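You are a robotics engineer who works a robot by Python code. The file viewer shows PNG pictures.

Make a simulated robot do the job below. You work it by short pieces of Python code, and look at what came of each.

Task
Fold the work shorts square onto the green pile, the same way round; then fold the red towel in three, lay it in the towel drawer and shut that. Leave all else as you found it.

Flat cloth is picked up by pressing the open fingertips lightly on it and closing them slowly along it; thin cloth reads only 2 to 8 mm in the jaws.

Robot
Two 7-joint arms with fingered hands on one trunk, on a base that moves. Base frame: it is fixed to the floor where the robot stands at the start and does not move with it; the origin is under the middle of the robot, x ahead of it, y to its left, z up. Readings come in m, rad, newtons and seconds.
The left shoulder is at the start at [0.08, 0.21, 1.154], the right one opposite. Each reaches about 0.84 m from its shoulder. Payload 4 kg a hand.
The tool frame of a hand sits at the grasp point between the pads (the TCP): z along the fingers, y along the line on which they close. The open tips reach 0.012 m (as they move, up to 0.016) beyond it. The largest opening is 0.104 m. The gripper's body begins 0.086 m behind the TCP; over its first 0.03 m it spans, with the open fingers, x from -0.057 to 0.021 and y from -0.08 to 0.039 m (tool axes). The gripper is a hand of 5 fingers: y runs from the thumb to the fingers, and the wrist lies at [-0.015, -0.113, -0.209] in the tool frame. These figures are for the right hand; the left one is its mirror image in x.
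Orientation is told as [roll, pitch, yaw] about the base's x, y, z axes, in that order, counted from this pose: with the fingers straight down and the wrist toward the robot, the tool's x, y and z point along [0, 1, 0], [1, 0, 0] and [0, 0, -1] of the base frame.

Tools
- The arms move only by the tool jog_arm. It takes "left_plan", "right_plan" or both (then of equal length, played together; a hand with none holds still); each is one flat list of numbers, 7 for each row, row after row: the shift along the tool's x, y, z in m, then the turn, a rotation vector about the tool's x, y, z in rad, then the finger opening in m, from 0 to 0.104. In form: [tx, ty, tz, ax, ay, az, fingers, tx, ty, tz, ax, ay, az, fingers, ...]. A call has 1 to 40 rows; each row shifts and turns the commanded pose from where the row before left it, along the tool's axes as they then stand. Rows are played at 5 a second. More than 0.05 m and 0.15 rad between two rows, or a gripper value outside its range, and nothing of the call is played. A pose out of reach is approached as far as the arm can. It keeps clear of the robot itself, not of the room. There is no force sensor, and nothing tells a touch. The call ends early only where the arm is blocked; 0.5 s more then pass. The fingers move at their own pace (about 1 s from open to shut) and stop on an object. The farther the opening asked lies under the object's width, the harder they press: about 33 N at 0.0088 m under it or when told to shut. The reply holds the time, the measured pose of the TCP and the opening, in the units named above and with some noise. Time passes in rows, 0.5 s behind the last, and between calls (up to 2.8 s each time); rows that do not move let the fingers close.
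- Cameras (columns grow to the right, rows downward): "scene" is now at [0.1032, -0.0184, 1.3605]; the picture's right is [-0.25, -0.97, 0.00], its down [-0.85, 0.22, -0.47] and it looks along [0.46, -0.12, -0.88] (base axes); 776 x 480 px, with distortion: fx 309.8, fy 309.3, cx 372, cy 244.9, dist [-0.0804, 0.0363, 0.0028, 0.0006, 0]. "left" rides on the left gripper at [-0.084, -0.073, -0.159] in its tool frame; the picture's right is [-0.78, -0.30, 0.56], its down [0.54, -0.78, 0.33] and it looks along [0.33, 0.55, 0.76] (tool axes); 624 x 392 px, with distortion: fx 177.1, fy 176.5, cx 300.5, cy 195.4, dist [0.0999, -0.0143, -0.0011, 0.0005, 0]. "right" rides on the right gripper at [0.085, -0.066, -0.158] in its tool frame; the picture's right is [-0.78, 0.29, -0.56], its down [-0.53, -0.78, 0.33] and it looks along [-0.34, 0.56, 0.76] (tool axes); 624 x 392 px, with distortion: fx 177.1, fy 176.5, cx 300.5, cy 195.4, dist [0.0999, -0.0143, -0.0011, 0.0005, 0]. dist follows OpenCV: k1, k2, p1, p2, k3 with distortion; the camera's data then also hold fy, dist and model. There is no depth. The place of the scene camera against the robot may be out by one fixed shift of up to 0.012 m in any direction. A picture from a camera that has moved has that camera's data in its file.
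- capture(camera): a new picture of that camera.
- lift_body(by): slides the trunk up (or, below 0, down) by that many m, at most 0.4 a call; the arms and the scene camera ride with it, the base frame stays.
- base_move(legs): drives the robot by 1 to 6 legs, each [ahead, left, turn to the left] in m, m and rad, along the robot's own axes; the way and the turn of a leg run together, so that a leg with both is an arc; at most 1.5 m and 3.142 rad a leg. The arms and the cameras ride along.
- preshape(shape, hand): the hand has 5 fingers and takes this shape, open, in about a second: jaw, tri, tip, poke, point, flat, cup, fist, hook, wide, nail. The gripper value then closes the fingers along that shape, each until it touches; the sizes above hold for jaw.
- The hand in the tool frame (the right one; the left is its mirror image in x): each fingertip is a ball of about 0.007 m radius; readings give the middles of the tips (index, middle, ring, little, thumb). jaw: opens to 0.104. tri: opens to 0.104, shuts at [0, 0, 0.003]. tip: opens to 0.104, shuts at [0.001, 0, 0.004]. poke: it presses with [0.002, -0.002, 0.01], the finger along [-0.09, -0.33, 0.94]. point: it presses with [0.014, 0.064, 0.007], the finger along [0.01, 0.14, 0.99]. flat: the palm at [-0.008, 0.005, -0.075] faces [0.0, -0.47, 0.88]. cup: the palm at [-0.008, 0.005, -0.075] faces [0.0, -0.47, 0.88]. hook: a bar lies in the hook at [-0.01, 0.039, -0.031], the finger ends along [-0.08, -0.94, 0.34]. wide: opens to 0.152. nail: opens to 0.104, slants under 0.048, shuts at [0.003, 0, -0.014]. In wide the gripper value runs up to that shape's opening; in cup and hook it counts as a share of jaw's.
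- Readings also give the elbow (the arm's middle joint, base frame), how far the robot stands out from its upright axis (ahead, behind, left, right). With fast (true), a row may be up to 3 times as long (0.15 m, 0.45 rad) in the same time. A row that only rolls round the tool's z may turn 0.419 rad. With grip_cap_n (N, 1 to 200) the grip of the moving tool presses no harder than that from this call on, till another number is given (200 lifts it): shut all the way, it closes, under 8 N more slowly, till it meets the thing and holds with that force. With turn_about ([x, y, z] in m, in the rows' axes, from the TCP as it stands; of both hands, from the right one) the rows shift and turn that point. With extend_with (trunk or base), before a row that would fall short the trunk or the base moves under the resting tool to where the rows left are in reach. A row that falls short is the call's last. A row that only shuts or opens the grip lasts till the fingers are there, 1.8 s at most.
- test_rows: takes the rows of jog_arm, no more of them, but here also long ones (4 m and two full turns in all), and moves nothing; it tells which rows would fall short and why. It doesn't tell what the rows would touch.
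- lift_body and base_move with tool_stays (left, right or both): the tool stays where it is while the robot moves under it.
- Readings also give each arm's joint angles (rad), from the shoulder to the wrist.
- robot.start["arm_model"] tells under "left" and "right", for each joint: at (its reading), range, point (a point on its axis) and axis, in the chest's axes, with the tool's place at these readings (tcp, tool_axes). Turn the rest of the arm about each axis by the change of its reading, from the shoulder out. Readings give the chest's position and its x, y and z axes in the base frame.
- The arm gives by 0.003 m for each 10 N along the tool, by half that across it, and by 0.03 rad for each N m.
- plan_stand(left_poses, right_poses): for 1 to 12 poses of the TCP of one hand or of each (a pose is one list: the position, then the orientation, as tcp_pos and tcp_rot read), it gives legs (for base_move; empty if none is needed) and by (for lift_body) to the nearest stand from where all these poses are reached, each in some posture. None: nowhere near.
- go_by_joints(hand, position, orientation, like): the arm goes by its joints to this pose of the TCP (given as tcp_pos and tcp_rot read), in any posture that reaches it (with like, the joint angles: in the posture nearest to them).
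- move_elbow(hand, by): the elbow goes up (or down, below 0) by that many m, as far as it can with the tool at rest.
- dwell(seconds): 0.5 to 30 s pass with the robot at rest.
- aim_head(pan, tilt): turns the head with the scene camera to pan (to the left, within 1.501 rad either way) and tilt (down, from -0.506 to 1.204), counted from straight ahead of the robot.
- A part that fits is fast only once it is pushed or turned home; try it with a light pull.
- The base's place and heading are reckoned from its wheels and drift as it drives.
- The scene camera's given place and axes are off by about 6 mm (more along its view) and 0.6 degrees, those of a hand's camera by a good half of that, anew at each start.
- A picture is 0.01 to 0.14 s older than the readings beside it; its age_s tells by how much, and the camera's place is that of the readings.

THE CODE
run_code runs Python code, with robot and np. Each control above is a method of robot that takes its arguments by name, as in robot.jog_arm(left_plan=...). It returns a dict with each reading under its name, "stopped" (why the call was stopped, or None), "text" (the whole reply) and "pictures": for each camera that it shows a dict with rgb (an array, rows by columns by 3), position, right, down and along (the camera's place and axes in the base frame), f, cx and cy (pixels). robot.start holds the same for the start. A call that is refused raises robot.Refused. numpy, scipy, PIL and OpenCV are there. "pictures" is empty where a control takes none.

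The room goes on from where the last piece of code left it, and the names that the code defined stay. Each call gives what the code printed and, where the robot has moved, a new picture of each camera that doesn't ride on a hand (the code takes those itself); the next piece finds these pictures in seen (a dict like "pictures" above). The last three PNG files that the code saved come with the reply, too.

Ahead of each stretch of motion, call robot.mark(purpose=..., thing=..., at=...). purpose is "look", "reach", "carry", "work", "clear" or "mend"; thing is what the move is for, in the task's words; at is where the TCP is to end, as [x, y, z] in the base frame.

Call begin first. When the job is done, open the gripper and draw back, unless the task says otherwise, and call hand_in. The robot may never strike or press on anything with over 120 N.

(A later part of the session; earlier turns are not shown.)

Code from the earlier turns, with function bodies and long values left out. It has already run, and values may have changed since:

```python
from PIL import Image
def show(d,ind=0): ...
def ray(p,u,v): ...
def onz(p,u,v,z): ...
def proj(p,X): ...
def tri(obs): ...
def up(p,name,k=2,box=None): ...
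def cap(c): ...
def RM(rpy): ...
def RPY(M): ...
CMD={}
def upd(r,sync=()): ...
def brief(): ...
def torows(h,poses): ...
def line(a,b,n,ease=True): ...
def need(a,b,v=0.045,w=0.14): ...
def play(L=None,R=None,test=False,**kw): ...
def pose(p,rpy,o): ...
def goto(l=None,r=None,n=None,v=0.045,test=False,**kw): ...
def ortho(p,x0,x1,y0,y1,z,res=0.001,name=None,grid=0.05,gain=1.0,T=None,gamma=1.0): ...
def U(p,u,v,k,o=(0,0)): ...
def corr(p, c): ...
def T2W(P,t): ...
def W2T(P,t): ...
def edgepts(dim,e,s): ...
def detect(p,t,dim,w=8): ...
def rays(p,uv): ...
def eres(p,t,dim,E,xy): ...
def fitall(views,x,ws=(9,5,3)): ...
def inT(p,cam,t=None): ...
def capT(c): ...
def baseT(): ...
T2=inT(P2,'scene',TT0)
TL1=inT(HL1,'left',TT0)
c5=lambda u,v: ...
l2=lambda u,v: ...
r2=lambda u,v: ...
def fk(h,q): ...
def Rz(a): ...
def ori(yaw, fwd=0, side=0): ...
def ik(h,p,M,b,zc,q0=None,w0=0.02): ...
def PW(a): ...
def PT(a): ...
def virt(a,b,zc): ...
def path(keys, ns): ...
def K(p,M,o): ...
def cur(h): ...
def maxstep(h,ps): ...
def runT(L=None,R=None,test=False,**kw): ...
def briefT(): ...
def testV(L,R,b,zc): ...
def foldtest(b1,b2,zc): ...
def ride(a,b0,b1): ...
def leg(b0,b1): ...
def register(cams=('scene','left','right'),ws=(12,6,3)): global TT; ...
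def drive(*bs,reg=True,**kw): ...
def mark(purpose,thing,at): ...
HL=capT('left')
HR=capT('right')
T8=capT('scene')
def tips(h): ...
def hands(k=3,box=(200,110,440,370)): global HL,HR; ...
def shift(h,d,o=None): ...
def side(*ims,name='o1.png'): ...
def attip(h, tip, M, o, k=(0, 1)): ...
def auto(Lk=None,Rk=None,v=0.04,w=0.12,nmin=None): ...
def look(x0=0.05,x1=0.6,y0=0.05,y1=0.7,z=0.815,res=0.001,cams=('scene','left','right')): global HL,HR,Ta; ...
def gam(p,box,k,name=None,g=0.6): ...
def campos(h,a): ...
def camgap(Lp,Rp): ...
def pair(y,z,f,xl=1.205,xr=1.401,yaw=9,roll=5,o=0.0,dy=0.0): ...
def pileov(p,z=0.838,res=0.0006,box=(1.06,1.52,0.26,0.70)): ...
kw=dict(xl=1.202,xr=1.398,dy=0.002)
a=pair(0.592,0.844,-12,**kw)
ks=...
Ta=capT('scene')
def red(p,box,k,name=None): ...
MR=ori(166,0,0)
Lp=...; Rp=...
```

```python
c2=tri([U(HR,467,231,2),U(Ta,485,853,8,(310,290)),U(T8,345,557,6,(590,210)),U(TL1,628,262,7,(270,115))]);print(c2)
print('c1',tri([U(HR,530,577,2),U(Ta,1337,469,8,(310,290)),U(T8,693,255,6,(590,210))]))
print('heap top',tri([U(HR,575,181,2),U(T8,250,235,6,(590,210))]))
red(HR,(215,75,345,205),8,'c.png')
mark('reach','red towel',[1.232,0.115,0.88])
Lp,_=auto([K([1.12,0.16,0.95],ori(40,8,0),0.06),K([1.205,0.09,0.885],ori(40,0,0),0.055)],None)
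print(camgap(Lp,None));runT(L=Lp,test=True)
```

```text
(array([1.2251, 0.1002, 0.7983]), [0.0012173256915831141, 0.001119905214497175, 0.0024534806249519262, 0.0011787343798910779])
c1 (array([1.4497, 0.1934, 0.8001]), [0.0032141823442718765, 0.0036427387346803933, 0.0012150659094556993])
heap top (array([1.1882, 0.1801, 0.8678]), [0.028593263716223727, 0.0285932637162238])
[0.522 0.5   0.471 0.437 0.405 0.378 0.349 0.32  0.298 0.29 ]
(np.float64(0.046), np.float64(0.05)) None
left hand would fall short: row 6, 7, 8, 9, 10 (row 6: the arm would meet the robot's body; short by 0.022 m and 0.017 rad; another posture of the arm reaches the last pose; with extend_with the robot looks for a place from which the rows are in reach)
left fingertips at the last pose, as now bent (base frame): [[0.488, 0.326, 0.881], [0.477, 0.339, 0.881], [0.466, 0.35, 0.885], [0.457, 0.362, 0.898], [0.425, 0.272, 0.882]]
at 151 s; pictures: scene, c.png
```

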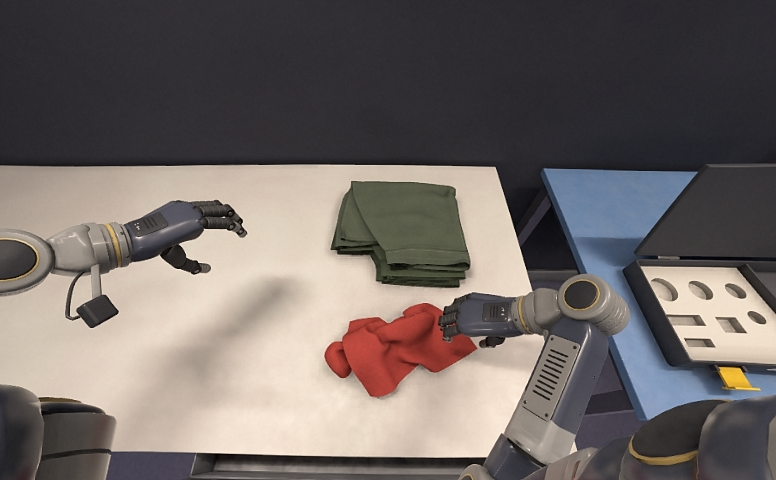

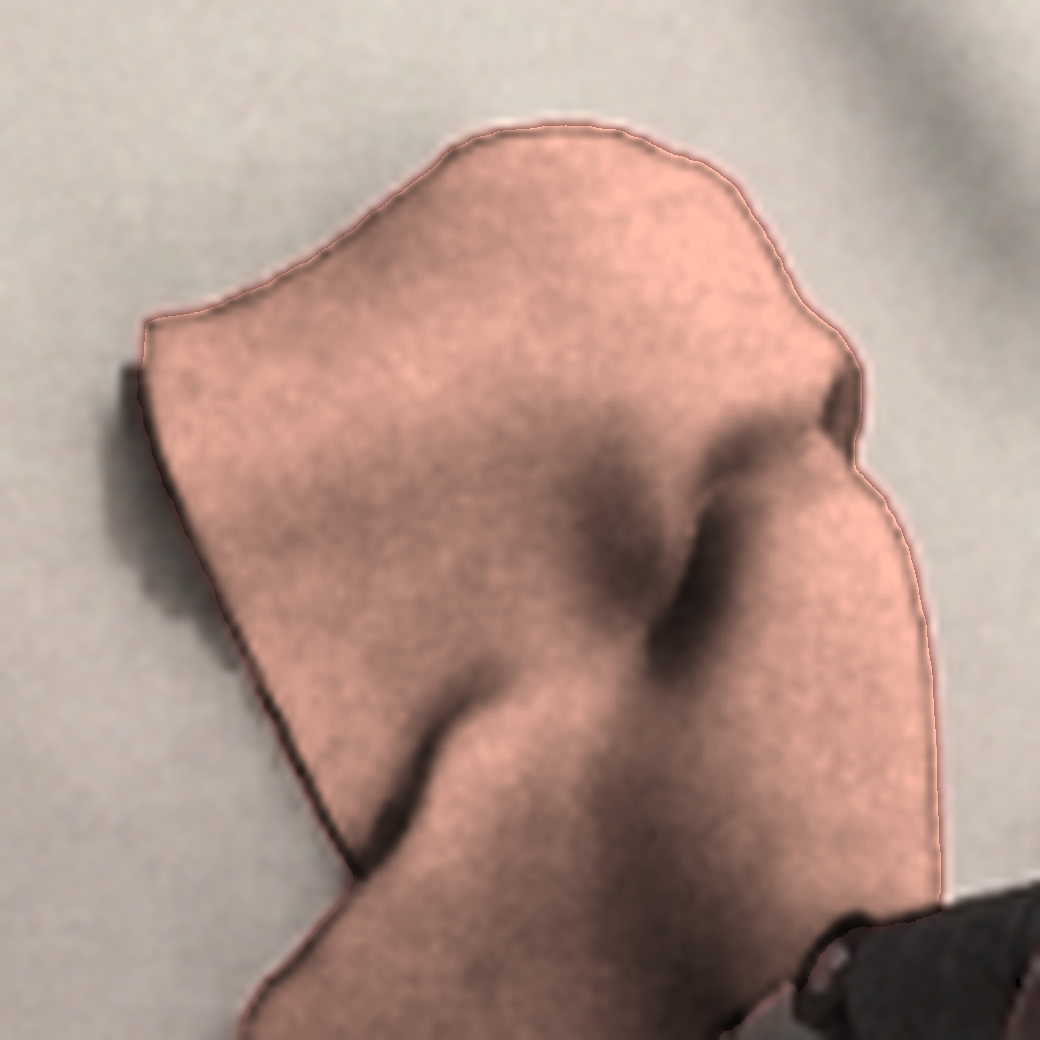

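```python
drive([1.24,-0.25,90],reg=False,tool_stays='right');CMD['right'][2]=0.05
ML=ori(80,18,0)
Lp,_=auto([K([1.12,0.11,0.95],ori(62,18,0),0.06),K([1.232,0.095,0.875],ML,0.05)],None)
print(camgap(Lp,None));runT(L=Lp,test=True);runT(L=Lp);register()
Ta=capT('scene');HL=capT('left');HR=capT('right')
for z,nm in ((0.803,'o1.png'),(0.818,'o2.png')):
    side(*[ortho(p,1.16,1.34,0.05,0.22,z,0.0003,grid=0.02) for p in (Ta,HL,HR)],name=nm)
red(HL,(250,60,480,300),4,'c.png')
```

```text
legs [[-0.16, -0.004, -0.005]] stopped None odo baseT [ 1.2409 -0.2513  1.5729]
[0.522 0.489 0.445 0.398 0.356 0.313 0.265 0.23  0.217]
(np.float64(0.0446), np.float64(0.104)) None
every row is in reach
left fingertips at the last pose, as now bent (base frame): [[0.492, 0.348, 0.884], [0.475, 0.351, 0.885], [0.459, 0.351, 0.888], [0.444, 0.35, 0.901], [0.478, 0.27, 0.86]]
t 157.2 stopped None baseT [ 1.2409 -0.2512  1.5729] chest z 1.245
  left [1.2329 0.0936 0.8755] err [ 0.0009 -0.0014  0.0005] rot err [ 0.     0.001 -0.003] open 0.0502 elbow [ 0.903 -0.143  0.974] q [1.251, 0.394, -2.501, 2.053, -0.648, -1.326, 1.196]
  right [1.4132 0.1963 0.8638] err [ 0.0008 -0.0002 -0.0002] rot err [-0.002 -0.001 -0.002] open 0.0506 elbow [ 1.535 -0.1    0.966] q [0.749, 0.428, -0.714, 1.555, 0.913, -1.663, -1.192]
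register: change [ 0.0011 -0.005   0.0035] n [[42, 28, 68, 0], [2, 21, 2, 0], [10, 0, 47, 5]] med 0.315
baseT [ 1.2394 -0.2504  1.5695] 89.9
at 157 s; pictures: scene, o1.png, o2.png, c.png
```

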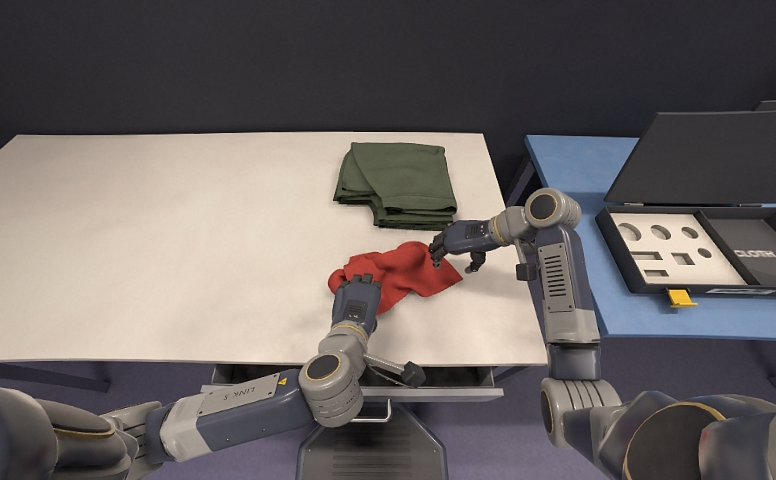

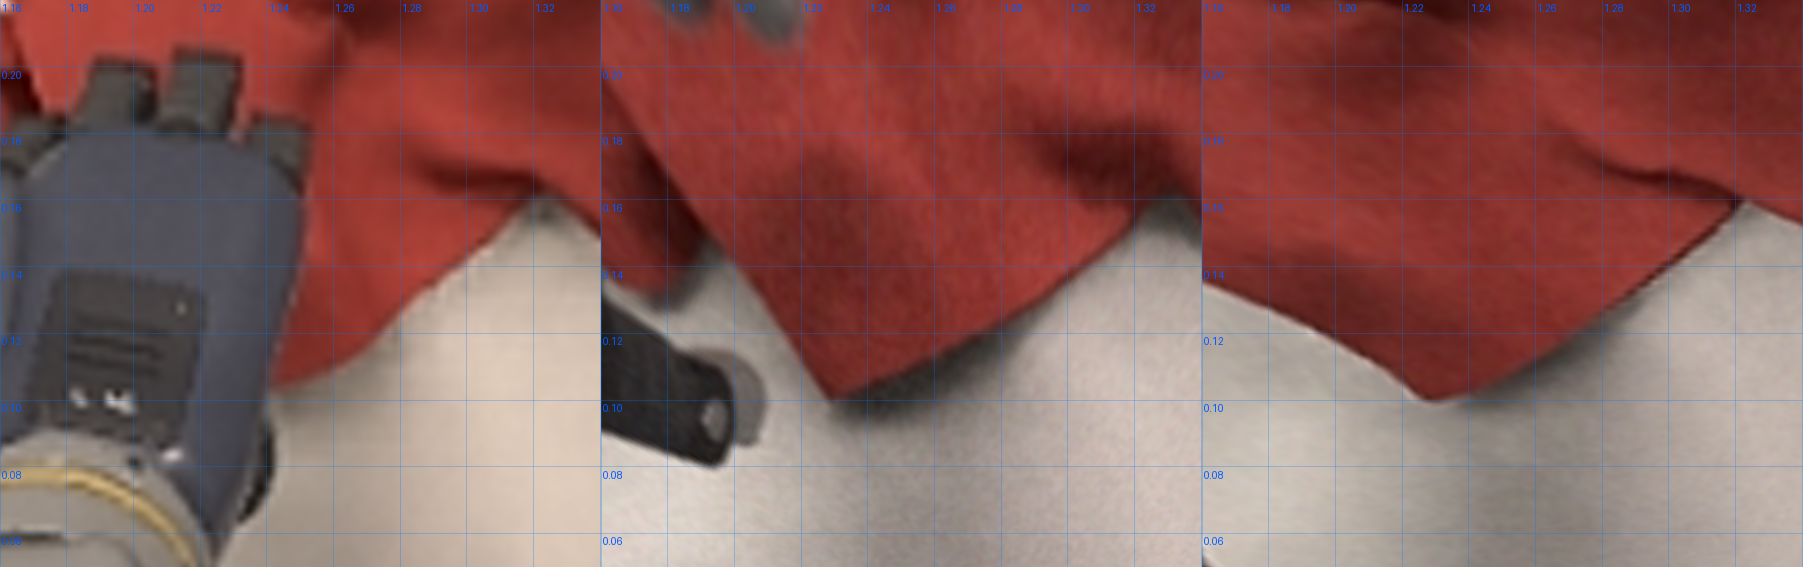

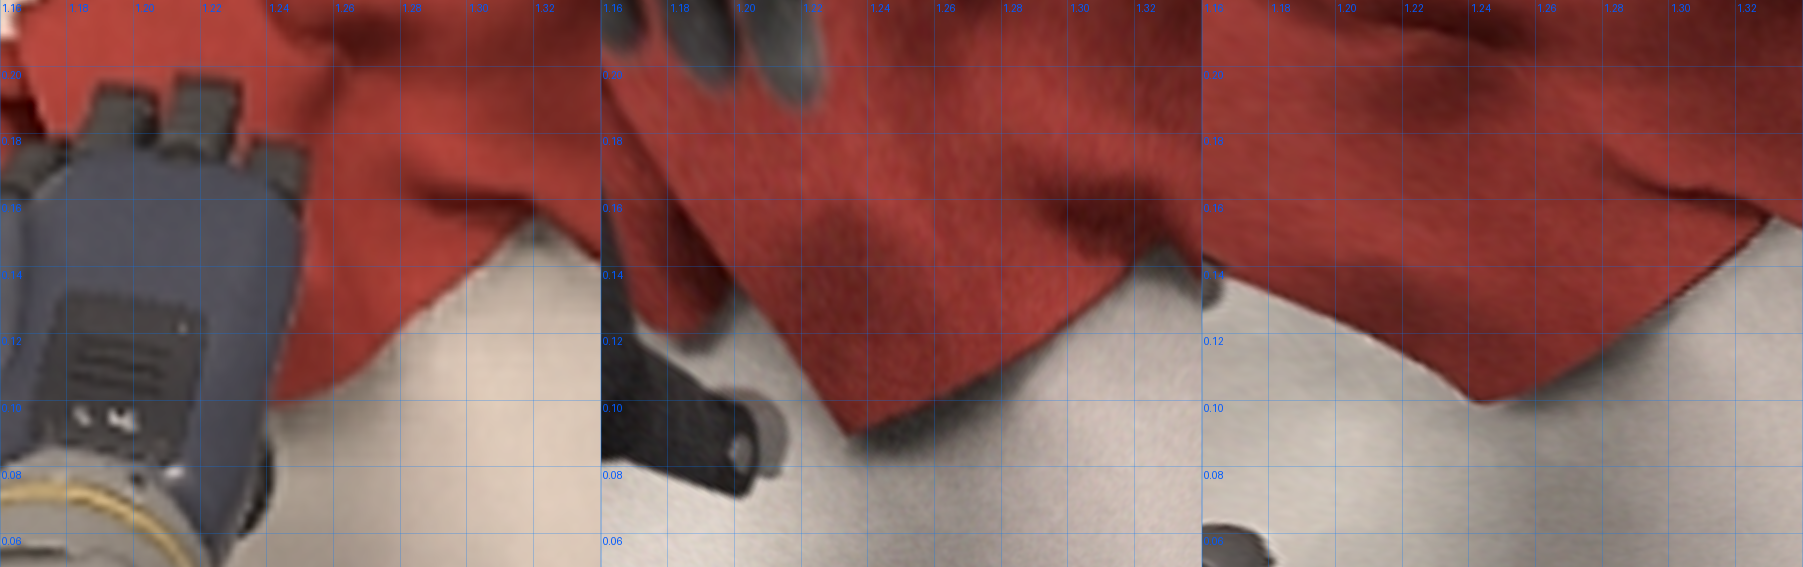

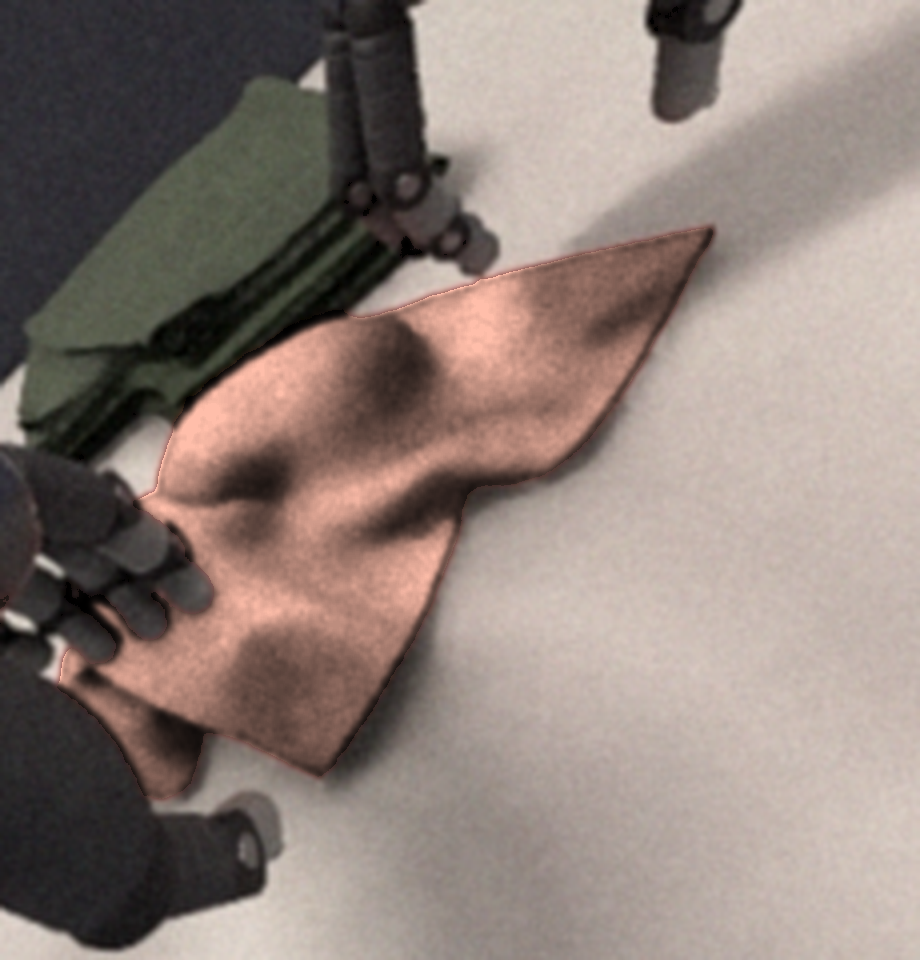

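```python
mark('reach','red towel',[1.42,0.197,0.811])
ML=ori(76,31,0);MR=ori(167,1,0)
GL=attip('left',[1.249,0.083,0.8095],ML,0.07,k=(4,));GR=K([1.421,0.1985,0.809],MR,0.052)
Lp,Rp=auto([K(GL[0]+[0,-0.004,0.018],ML,0.07),GL],[K(GR[0]+[0,0,0.018],MR,0.052),GR],nmin=[3,3])
runT(Lp,Rp,test=True);runT(Lp,Rp);print(tips('left'),tips('right'));hands()
```

```text
(np.float64(0.0177), np.float64(0.114)) (np.float64(0.0166), np.float64(0.014))
every row is in reach
left fingertips at the last pose, as now bent (base frame): [[0.517, 0.36, 0.847], [0.5, 0.364, 0.848], [0.484, 0.364, 0.851], [0.469, 0.362, 0.862], [0.502, 0.305, 0.814]]
right fingertips at the last pose, as now bent (base frame): [[0.629, 0.425, 0.806], [0.632, 0.442, 0.806], [0.633, 0.459, 0.809], [0.634, 0.473, 0.822], [0.695, 0.422, 0.806]]
t 158.9 stopped None baseT [ 1.2394 -0.2504  1.5695] chest z 1.2448
  left [1.2583 0.1157 0.8341] err [ 0.0008 -0.0014  0.0006] rot err [ 0.003  0.003 -0.001] open 0.0674 elbow [ 0.896 -0.089  0.988] q [0.935, 0.494, -2.449, 1.784, -0.906, -1.241, 1.623]
  right [1.4211 0.1983 0.8134] err [ 0.0001 -0.0002  0.0044] rot err [-0.009 -0.004 -0.002] open 0.0517 elbow [ 1.527 -0.11   0.961] q [0.771, 0.387, -0.716, 1.41, 0.913, -1.569, -1.361]
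[[1.2739 0.1509 0.8522]
 [1.2574 0.1552 0.8528]
 [1.2406 0.157  0.8554]
 [1.2237 0.156  0.8664]
 [1.2501 0.0814 0.8096]] [[1.3888 0.2    0.8105]
 [1.3911 0.2164 0.811 ]
 [1.3953 0.2336 0.8129]
 [1.3957 0.2474 0.8262]
 [1.4538 0.1909 0.8099]]
at 159 s; pictures: scene, h.png
```

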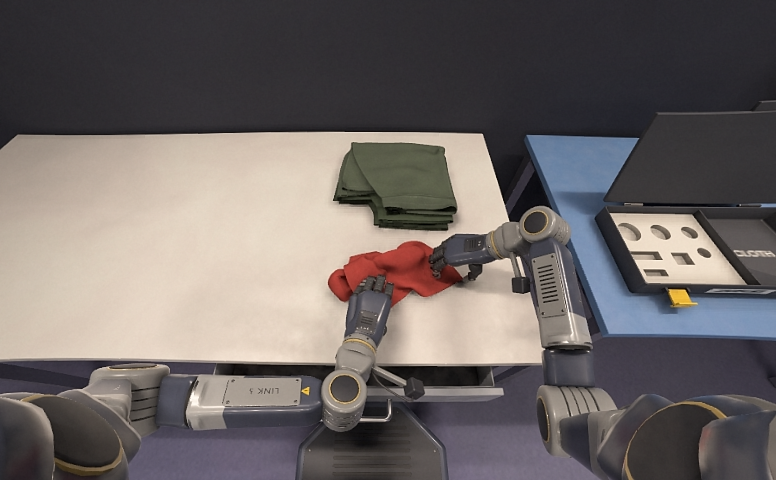

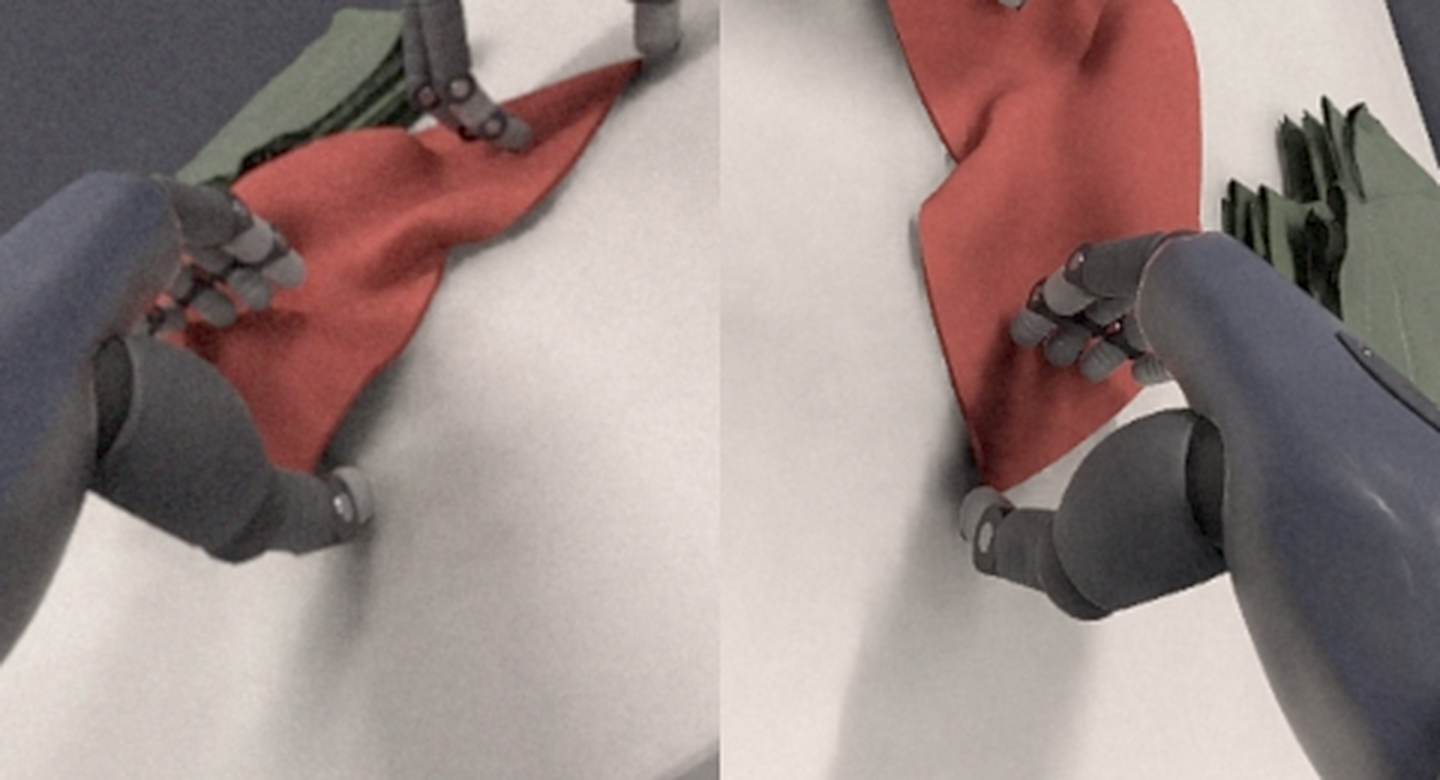

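```python
mark('work','red towel',[1.403,0.202,0.811])
L1=attip('left',[1.248,0.112,0.809],ori(80,33,0),0.045,k=(4,));L2=K([1.247,0.124,0.8145],ori(82,31,0),0.0)
R2=K([1.404,0.2025,0.8092],ori(167,0,0),0.0)
Lp=line(cur('left'),L1,5,False)+line(L1,L2,7,False)+[L2];Rp=line(cur('right'),R2,12,False)+[R2]
runT(Lp,Rp);print(tips('left'),tips('right'));hands()
```

```text
t 162.0 stopped None baseT [ 1.2393 -0.2504  1.5695] chest z 1.2447
  left [1.2476 0.1235 0.8163] err [ 0.0006 -0.0005  0.0018] rot err [-0.007 -0.002  0.003] open 0.0084 elbow [ 0.906 -0.097  0.98 ] q [0.939, 0.442, -2.44, 1.698, -0.948, -1.288, 1.691]
  right [1.4034 0.2032 0.8134] err [-0.0006  0.0007  0.0042] rot err [-0.009 -0.002  0.002] open 0.007 elbow [ 1.526 -0.104  0.962] q [0.719, 0.396, -0.73, 1.41, 0.895, -1.538, -1.304]
[[1.2633 0.1332 0.8204]
 [1.239  0.1402 0.8213]
 [1.222  0.1366 0.8207]
 [1.205  0.1315 0.8322]
 [1.2527 0.1232 0.8178]] [[1.3913 0.1963 0.8108]
 [1.3957 0.2166 0.8113]
 [1.4017 0.2311 0.8132]
 [1.4038 0.247  0.8265]
 [1.4025 0.2025 0.8147]]
at 162 s; pictures: scene, h.png
```

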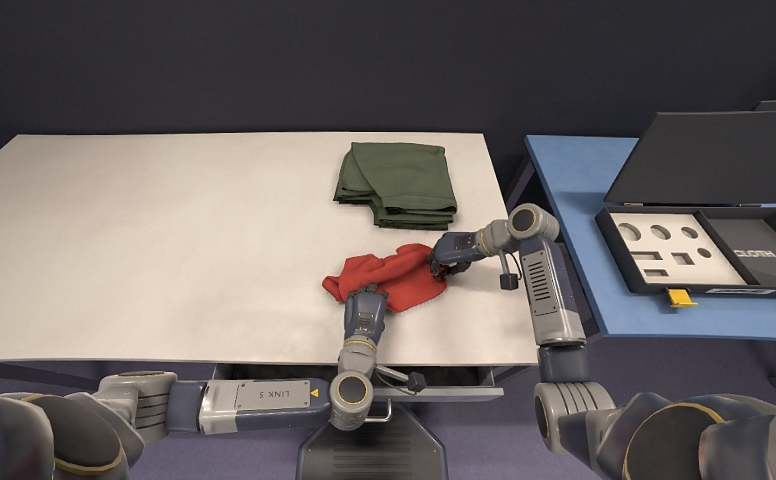

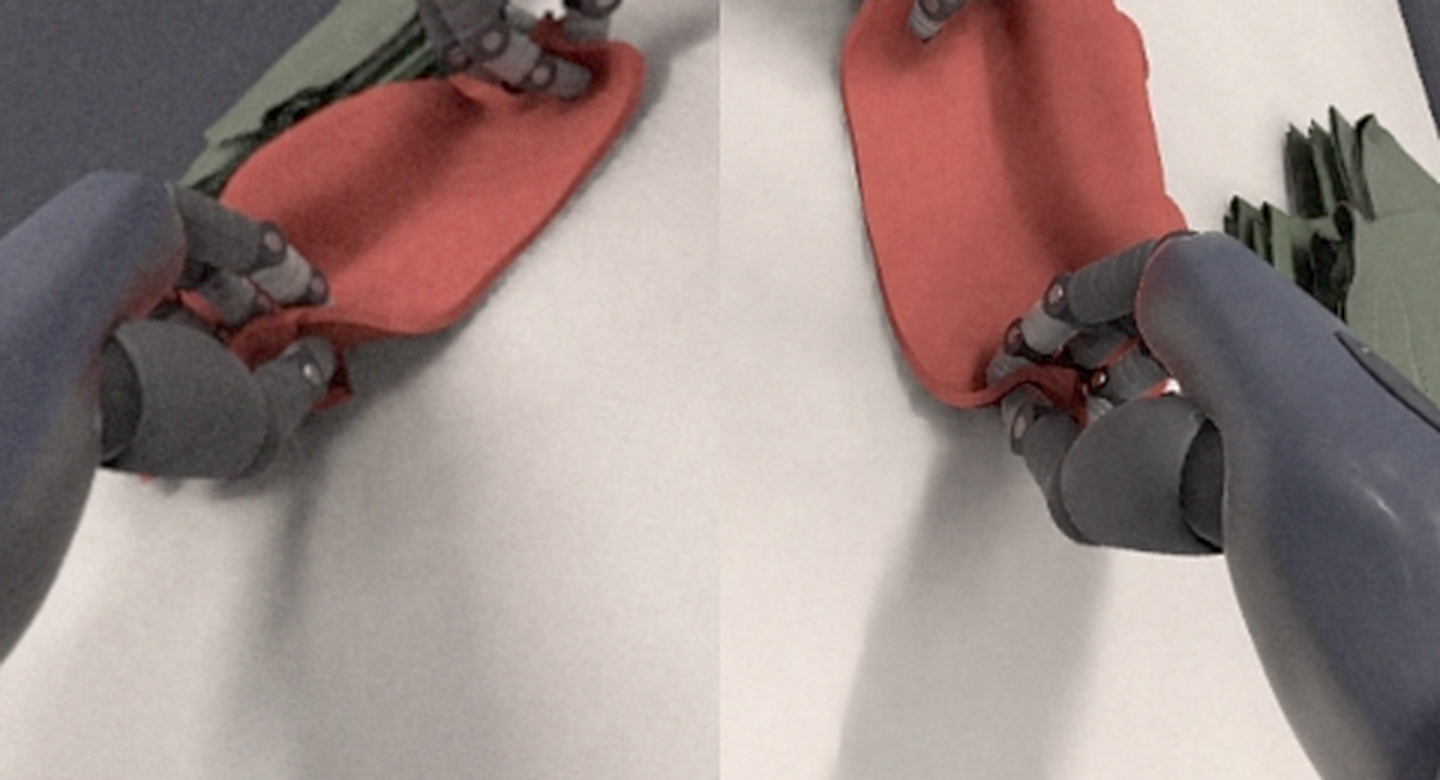

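```python
mark('carry','red towel',[1.38,0.15,1.02])
Lp,Rp=auto([K([1.235,0.125,0.87],ori(78,27,0),0),K([1.17,0.14,1.02],ori(68,22,0),0)],[K([1.402,0.195,0.865],ori(160,4,0),0),K([1.38,0.15,1.02],ori(118,22,0),0)],v=0.03,w=0.1);print(camgap(Lp,Rp).min())
runT(Lp,Rp,test=True);runT(Lp,Rp);hands(2,(130,20,500,390));Ta=capT('scene')
```

```text
0.162
(np.float64(0.0344), np.float64(0.058)) (np.float64(0.0342), np.float64(0.134))
every row is in reach
left fingertips at the last pose, as now bent (base frame): [[0.435, 0.353, 1.021], [0.411, 0.366, 1.022], [0.394, 0.365, 1.023], [0.378, 0.365, 1.035], [0.423, 0.345, 1.021]]
right fingertips at the last pose, as now bent (base frame): [[0.611, 0.378, 1.021], [0.629, 0.389, 1.022], [0.644, 0.395, 1.023], [0.658, 0.402, 1.035], [0.624, 0.374, 1.022]]
t 164.5 stopped None baseT [ 1.2394 -0.2504  1.5695] chest z 1.2446
  left [1.1747 0.1381 1.0211] err [ 0.0047 -0.0019  0.0011] rot err [-0.    -0.01   0.007] open 0.0055 elbow [ 0.811 -0.065  1.066] q [1.04, 0.913, -1.85, 2.428, 0.094, -1.278, 0.97]
  right [1.3752 0.148  1.0209] err [-0.0048 -0.002   0.0009] rot err [-0.003  0.017 -0.006] open 0.004 elbow [ 1.435 -0.201  0.946] q [0.784, -0.044, -0.595, 2.391, 0.576, -1.475, -0.476]
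at 165 s; pictures: scene, h.png
```

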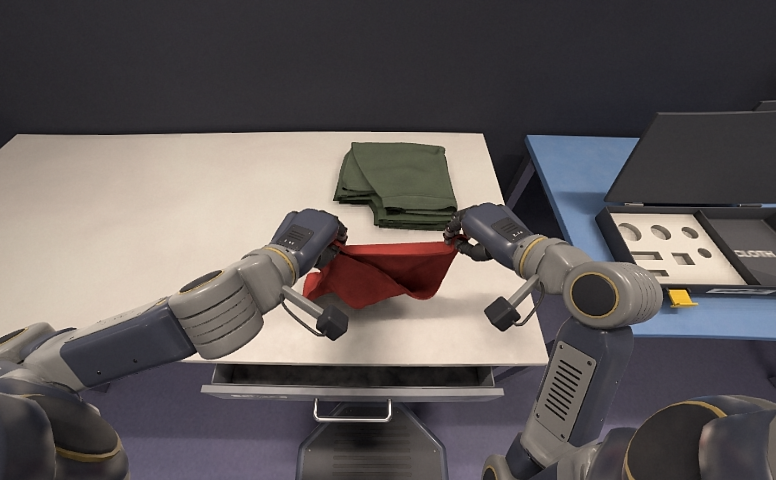

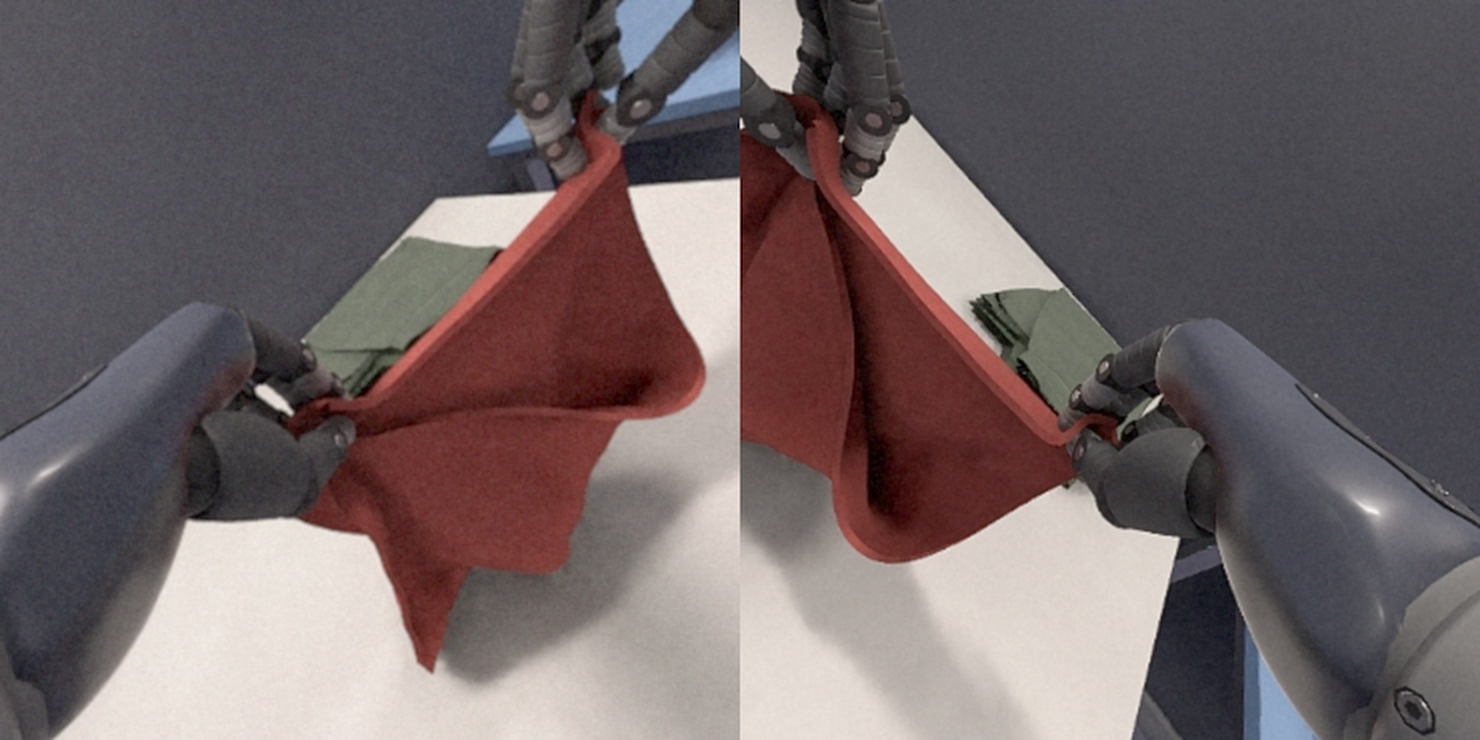

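```python
Lp,Rp=auto([K([1.172,0.138,1.05],ori(70,26,0),0),K([1.145,0.14,1.21],ori(72,42,0),0)],[K([1.364,0.146,1.05],ori(116,26,0),0),K([1.335,0.145,1.21],ori(112,42,0),0)],v=0.03,w=0.1);print(camgap(Lp,Rp).min())
runT(Lp,Rp,test=True);runT(Lp,Rp);Ta=capT('scene');HL=capT('left');HR=capT('right')
side(gam(HL,(220,30,560,392),2.6),gam(HR,(60,30,400,392),2.6),name='h.png');gam(Ta,(220,100,540,400),3.5,'c.png')
```

```text
0.134
(np.float64(0.0366), np.float64(0.062)) (np.float64(0.0365), np.float64(0.064))
left hand would fall short: row 3, 4, 5, 6, 7, 8 (row 3: the arm would meet the robot's body; short by 0.005 m and 0.017 rad; the last pose is in reach with the trunk moved by -0.1 m; with extend_with the robot looks for a place from which the rows are in reach)
right hand would fall short: row 4, 5, 6, 7, 8 (row 4: the arm would meet the robot's body; short by 0.031 m and 0.052 rad; the last pose is in reach with the trunk moved by -0.05 m; with extend_with the robot looks for a place from which the rows are in reach)
left fingertips at the last pose, as now bent (base frame): [[0.402, 0.358, 1.216], [0.384, 0.361, 1.215], [0.367, 0.356, 1.214], [0.35, 0.353, 1.224], [0.395, 0.347, 1.213]]
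right fingertips at the last pose, as now bent (base frame): [[0.57, 0.372, 1.215], [0.584, 0.382, 1.215], [0.603, 0.381, 1.213], [0.62, 0.382, 1.224], [0.581, 0.367, 1.213]]
!! time_s: 167.2
left_tcp_pos: [0.4184, 0.3463, 1.0701]
left_tcp_rot: [0.002, -0.487, 1.311]
left_opening: 0.0041
left_shape: jaw
left_fingertips: [[-0.0051, 0.0141, 0.0048], [0.0122, 0.0128, 0.0054], [0.0274, 0.0053, 0.0002], [0.0432, 0.007, -0.0122], [-0.002, 0.0029, -0.0012]]
left_joint angles: [0.939, 0.895, -1.705, 2.519, 0.047, -1.438, 0.974]
left_elbow: [0.09, 0.134, 1.059]
left hand out of reach, approached as far as the arm can: row 3 (row 3: the arm would meet the robot's body; short by 0.005 m and 0.017 rad)
right_tcp_pos: [0.6036, 0.3688, 1.0744]
right_tcp_rot: [0.0, -0.497, 2.091]
right_opening: 0.004
right_shape: jaw
right_fingertips: [[0.0056, 0.0111, 0.0042], [-0.0108, 0.0126, 0.0049], [-0.0272, 0.0056, 0.0021], [-0.0423, 0.0065, -0.0117], [-0.0012, 0.0029, -0.001]]
right_joint angles: [0.702, 0.045, -0.66, 2.517, 0.452, -1.456, -0.244]
right_elbow: [0.728, 0.051, 0.944]
left joints allow a turn about the tool's z of: [0.873, -0.698]
right joints allow a turn about the tool's z of: [0.0, -4.363]
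trunk travel left (down, up): [-0.62, 0.22]
robot x, y, heading: [0.5176, -0.0354, 1.65]
stands out: [0.44, 0.27, 0.48, 0.3]
chest position: [0.5166, -0.034, 1.2446]
chest axes: [[-0.0785, 0.9969, -0.0019], [-0.9969, -0.0785, -0.0001], [-0.0002, 0.0019, 1.0]]
head pan, tilt: [0.0, 1.0]
t 167.2 stopped None baseT [ 1.2394 -0.2504  1.5695] chest z 1.2446
  left [1.1712 0.138  1.0701] err [ 0.0262 -0.002  -0.1399] rot err [ 0.246 -0.013  0.022] open 0.0041 elbow [ 0.827 -0.047  1.059] q [0.939, 0.895, -1.705, 2.519, 0.047, -1.438, 0.974]
  right [1.3576 0.1455 1.0744] err [ 0.0226  0.0005 -0.1356] rot err [ 0.236  0.032 -0.046] open 0.004 elbow [ 1.456 -0.181  0.944] q [0.702, 0.045, -0.66, 2.517, 0.452, -1.456, -0.244]
at 167 s; pictures: scene, h.png, c.png
```

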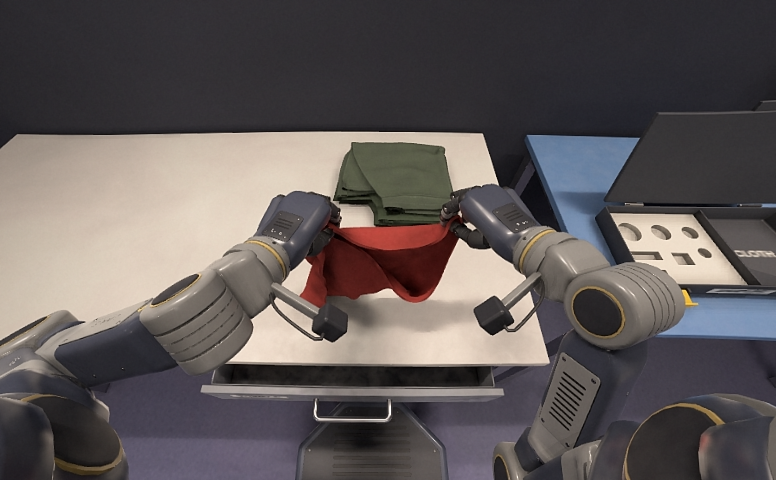

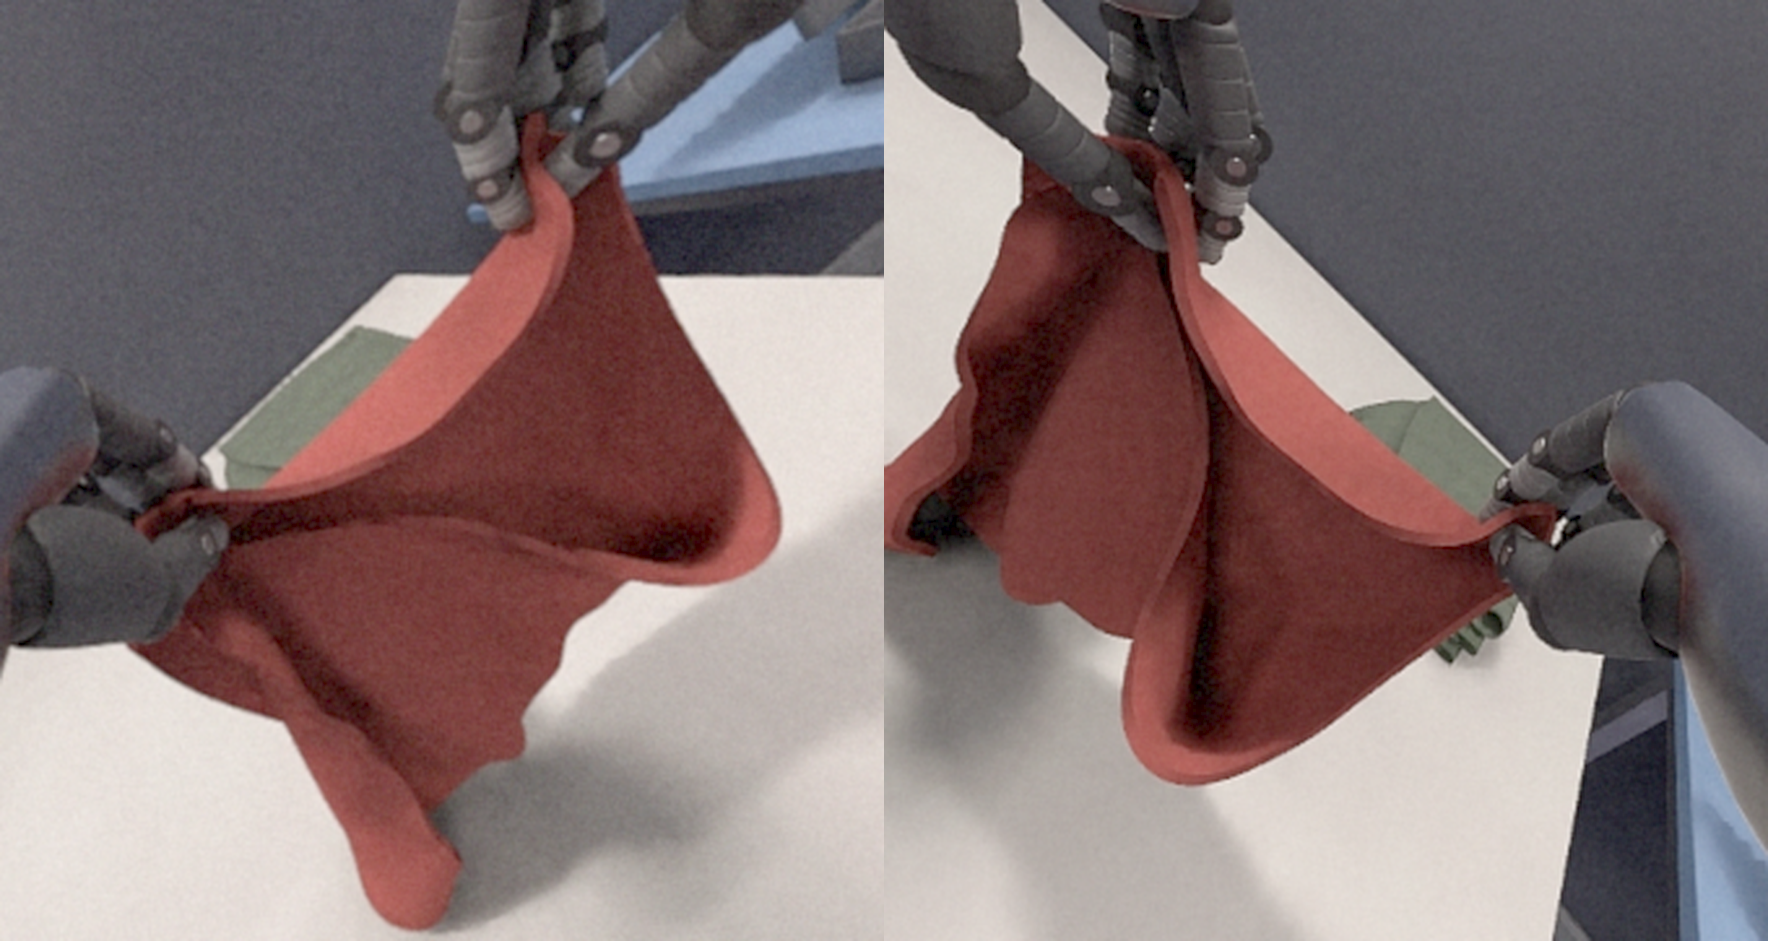

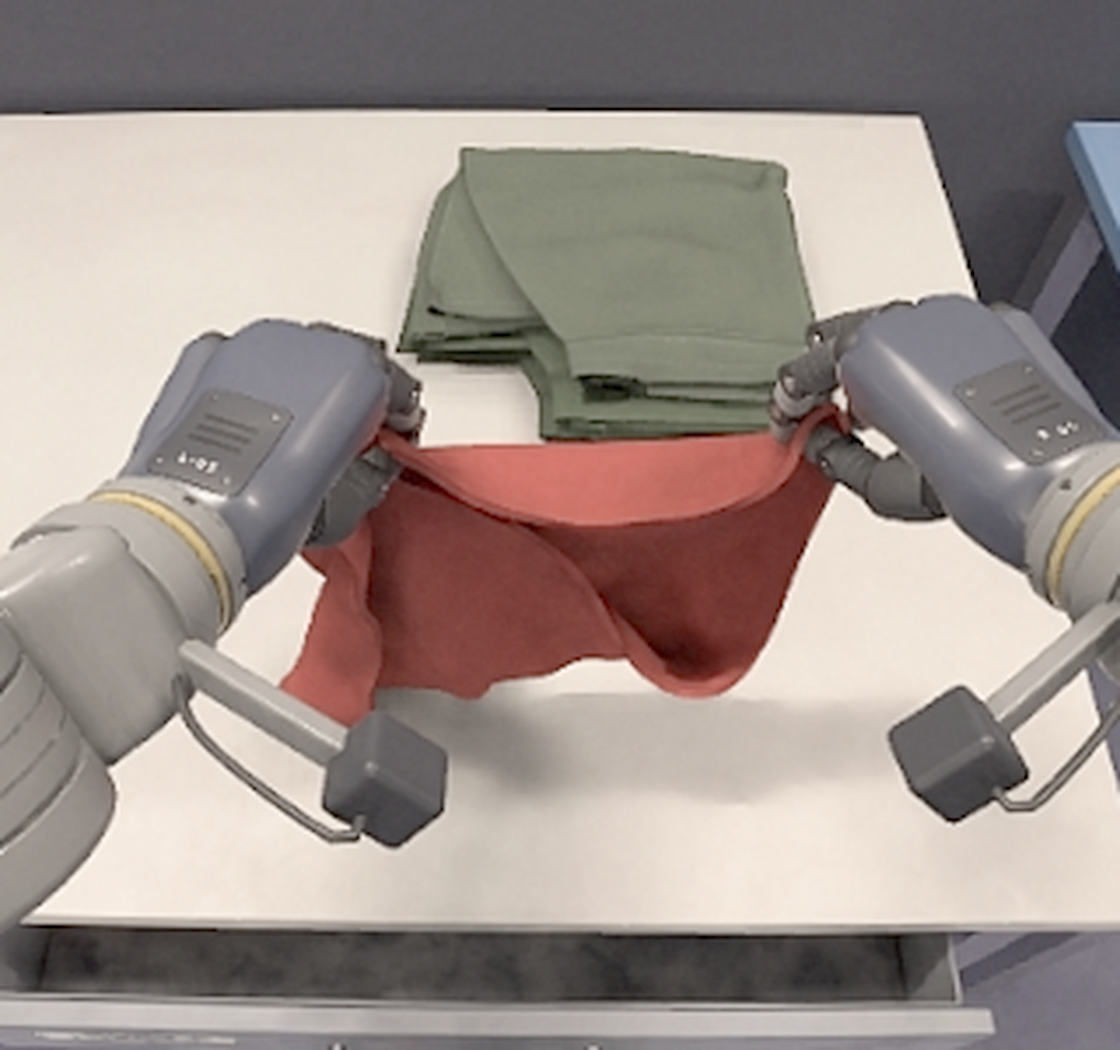

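```python
upd({},('left','right'));CMD['left'][2]=CMD['right'][2]=0.0
def go(L=None,R=None,**kw):
    a={h+'_plan':torows(h,[PW(x) for x in p[:40]]) for h,p in(('left',L),('right',R)) if p}
    t=robot.test_rows(**a)['text']
    if 'every row is in reach' not in t: raise RuntimeError(t[:700])
    r=runT(L,R,**kw)
    if 'out of reach' in r['text'] or r['stopped']:
        o={h:CMD[h][2] for h in CMD};upd({},('left','right'));raise RuntimeError('fell short')
    return r
mark('carry','red towel',[1.02,0.30,1.38])
upd(robot.lift_body(by=0.12),('left','right'))
drive([0.92,-0.25,90],reg=False)
upd(robot.aim_head(pan=0.0,tilt=0.8));register();briefT()
Lp,Rp=auto([K([0.815,0.30,1.37],ori(72,50,0),0)],[K([1.0,0.305,1.39],ori(110,50,0),0)],v=0.03,w=0.1)
runT(Lp,Rp,test=True)
```

```text
legs [[0.0, 0.319, 0.001]] stopped None odo baseT [ 0.9235 -0.2472  1.5745]
register: change [ 0.0008  0.004  -0.0001] n [[34, 22, 70, 28], [0, 15, 15, 4], [0, 11, 30, 8]] med 0.165
baseT [ 0.9222 -0.2511  1.5745] 90.2
t 172.8 stopped None baseT [ 0.9222 -0.2511  1.5745] chest z 1.3653
  left [0.8523 0.1368 1.19  ] err [-0.0031 -0.      0.    ] rot err [-0.002 -0.    -0.002] open 0.0041 elbow [ 0.508 -0.05   1.181] q [0.946, 0.899, -1.714, 2.517, 0.044, -1.431, 0.977]
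  right [1.0391 0.1441 1.1947] err [-0.0031 -0.0001  0.0005] rot err [ 0.002 -0.004 -0.001] open 0.0038 elbow [ 1.138 -0.184  1.065] q [0.724, 0.04, -0.679, 2.517, 0.456, -1.452, -0.25]
(np.float64(0.0409), np.float64(0.064)) (np.float64(0.0426), np.float64(0.064))
every row is in reach
left fingertips at the last pose, as now bent (base frame): [[0.056, 0.493, 1.378], [0.039, 0.497, 1.377], [0.023, 0.491, 1.374], [0.005, 0.487, 1.383], [0.05, 0.483, 1.373]]
right fingertips at the last pose, as now bent (base frame): [[0.222, 0.509, 1.396], [0.237, 0.518, 1.397], [0.255, 0.517, 1.394], [0.273, 0.516, 1.403], [0.232, 0.504, 1.393]]
at 173 s; pictures: scene
```

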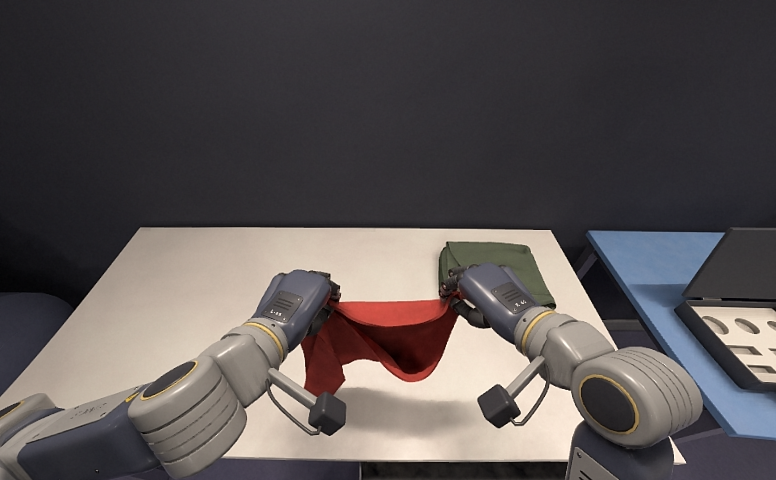

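```python
mark('mend','red towel',[0.915,0.295,1.215])
Lp,Rp=auto([K([0.86,0.22,1.205],ori(76,24,-22),0),K([0.912,0.297,1.216],ori(84,15,-52),0)],[K([1.015,0.225,1.30],ori(110,34,0),0),K([0.99,0.30,1.385],ori(102,40,0),0)],v=0.03,w=0.1)
print([round(np.linalg.norm(a[0]-b[0]),3) for a,b in zip(Lp,Rp)],camgap(Lp,Rp).min())
go(Lp,Rp)
def three():
    global Ta,HL,HR
    Ta=capT('scene');HL=capT('left');HR=capT('right')
    side(gam(HL,(180,30,540,392),2.4,g=0.7),gam(HR,(100,30,460,392),2.4,g=0.7),name='h.png');gam(Ta,(240,90,520,400),3.3,'c.png',g=0.7)
three()
```

```text
[np.float64(0.185), np.float64(0.181), np.float64(0.179), np.float64(0.179), np.float64(0.182), np.float64(0.182), np.float64(0.182), np.float64(0.182), np.float64(0.183), np.float64(0.185), np.float64(0.186)] 0.135
t 176.0 stopped None baseT [ 0.9222 -0.2511  1.5745] chest z 1.365
  left [0.9095 0.2966 1.2166] err [-0.0025 -0.0004  0.0006] rot err [-0.003 -0.     0.002] open 0.0044 elbow [ 0.524 -0.023  1.184] q [0.813, 0.944, -1.262, 1.765, 1.107, -0.688, 0.796]
  right [0.9865 0.2999 1.3854] err [-0.0035 -0.0001  0.0004] rot err [-0.004 -0.008 -0.001] open 0.0038 elbow [1.196 0.078 1.212] q [0.211, 1.093, -0.592, 2.005, 0.208, -1.585, 0.487]
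at 176 s; pictures: scene, h.png, c.png
```

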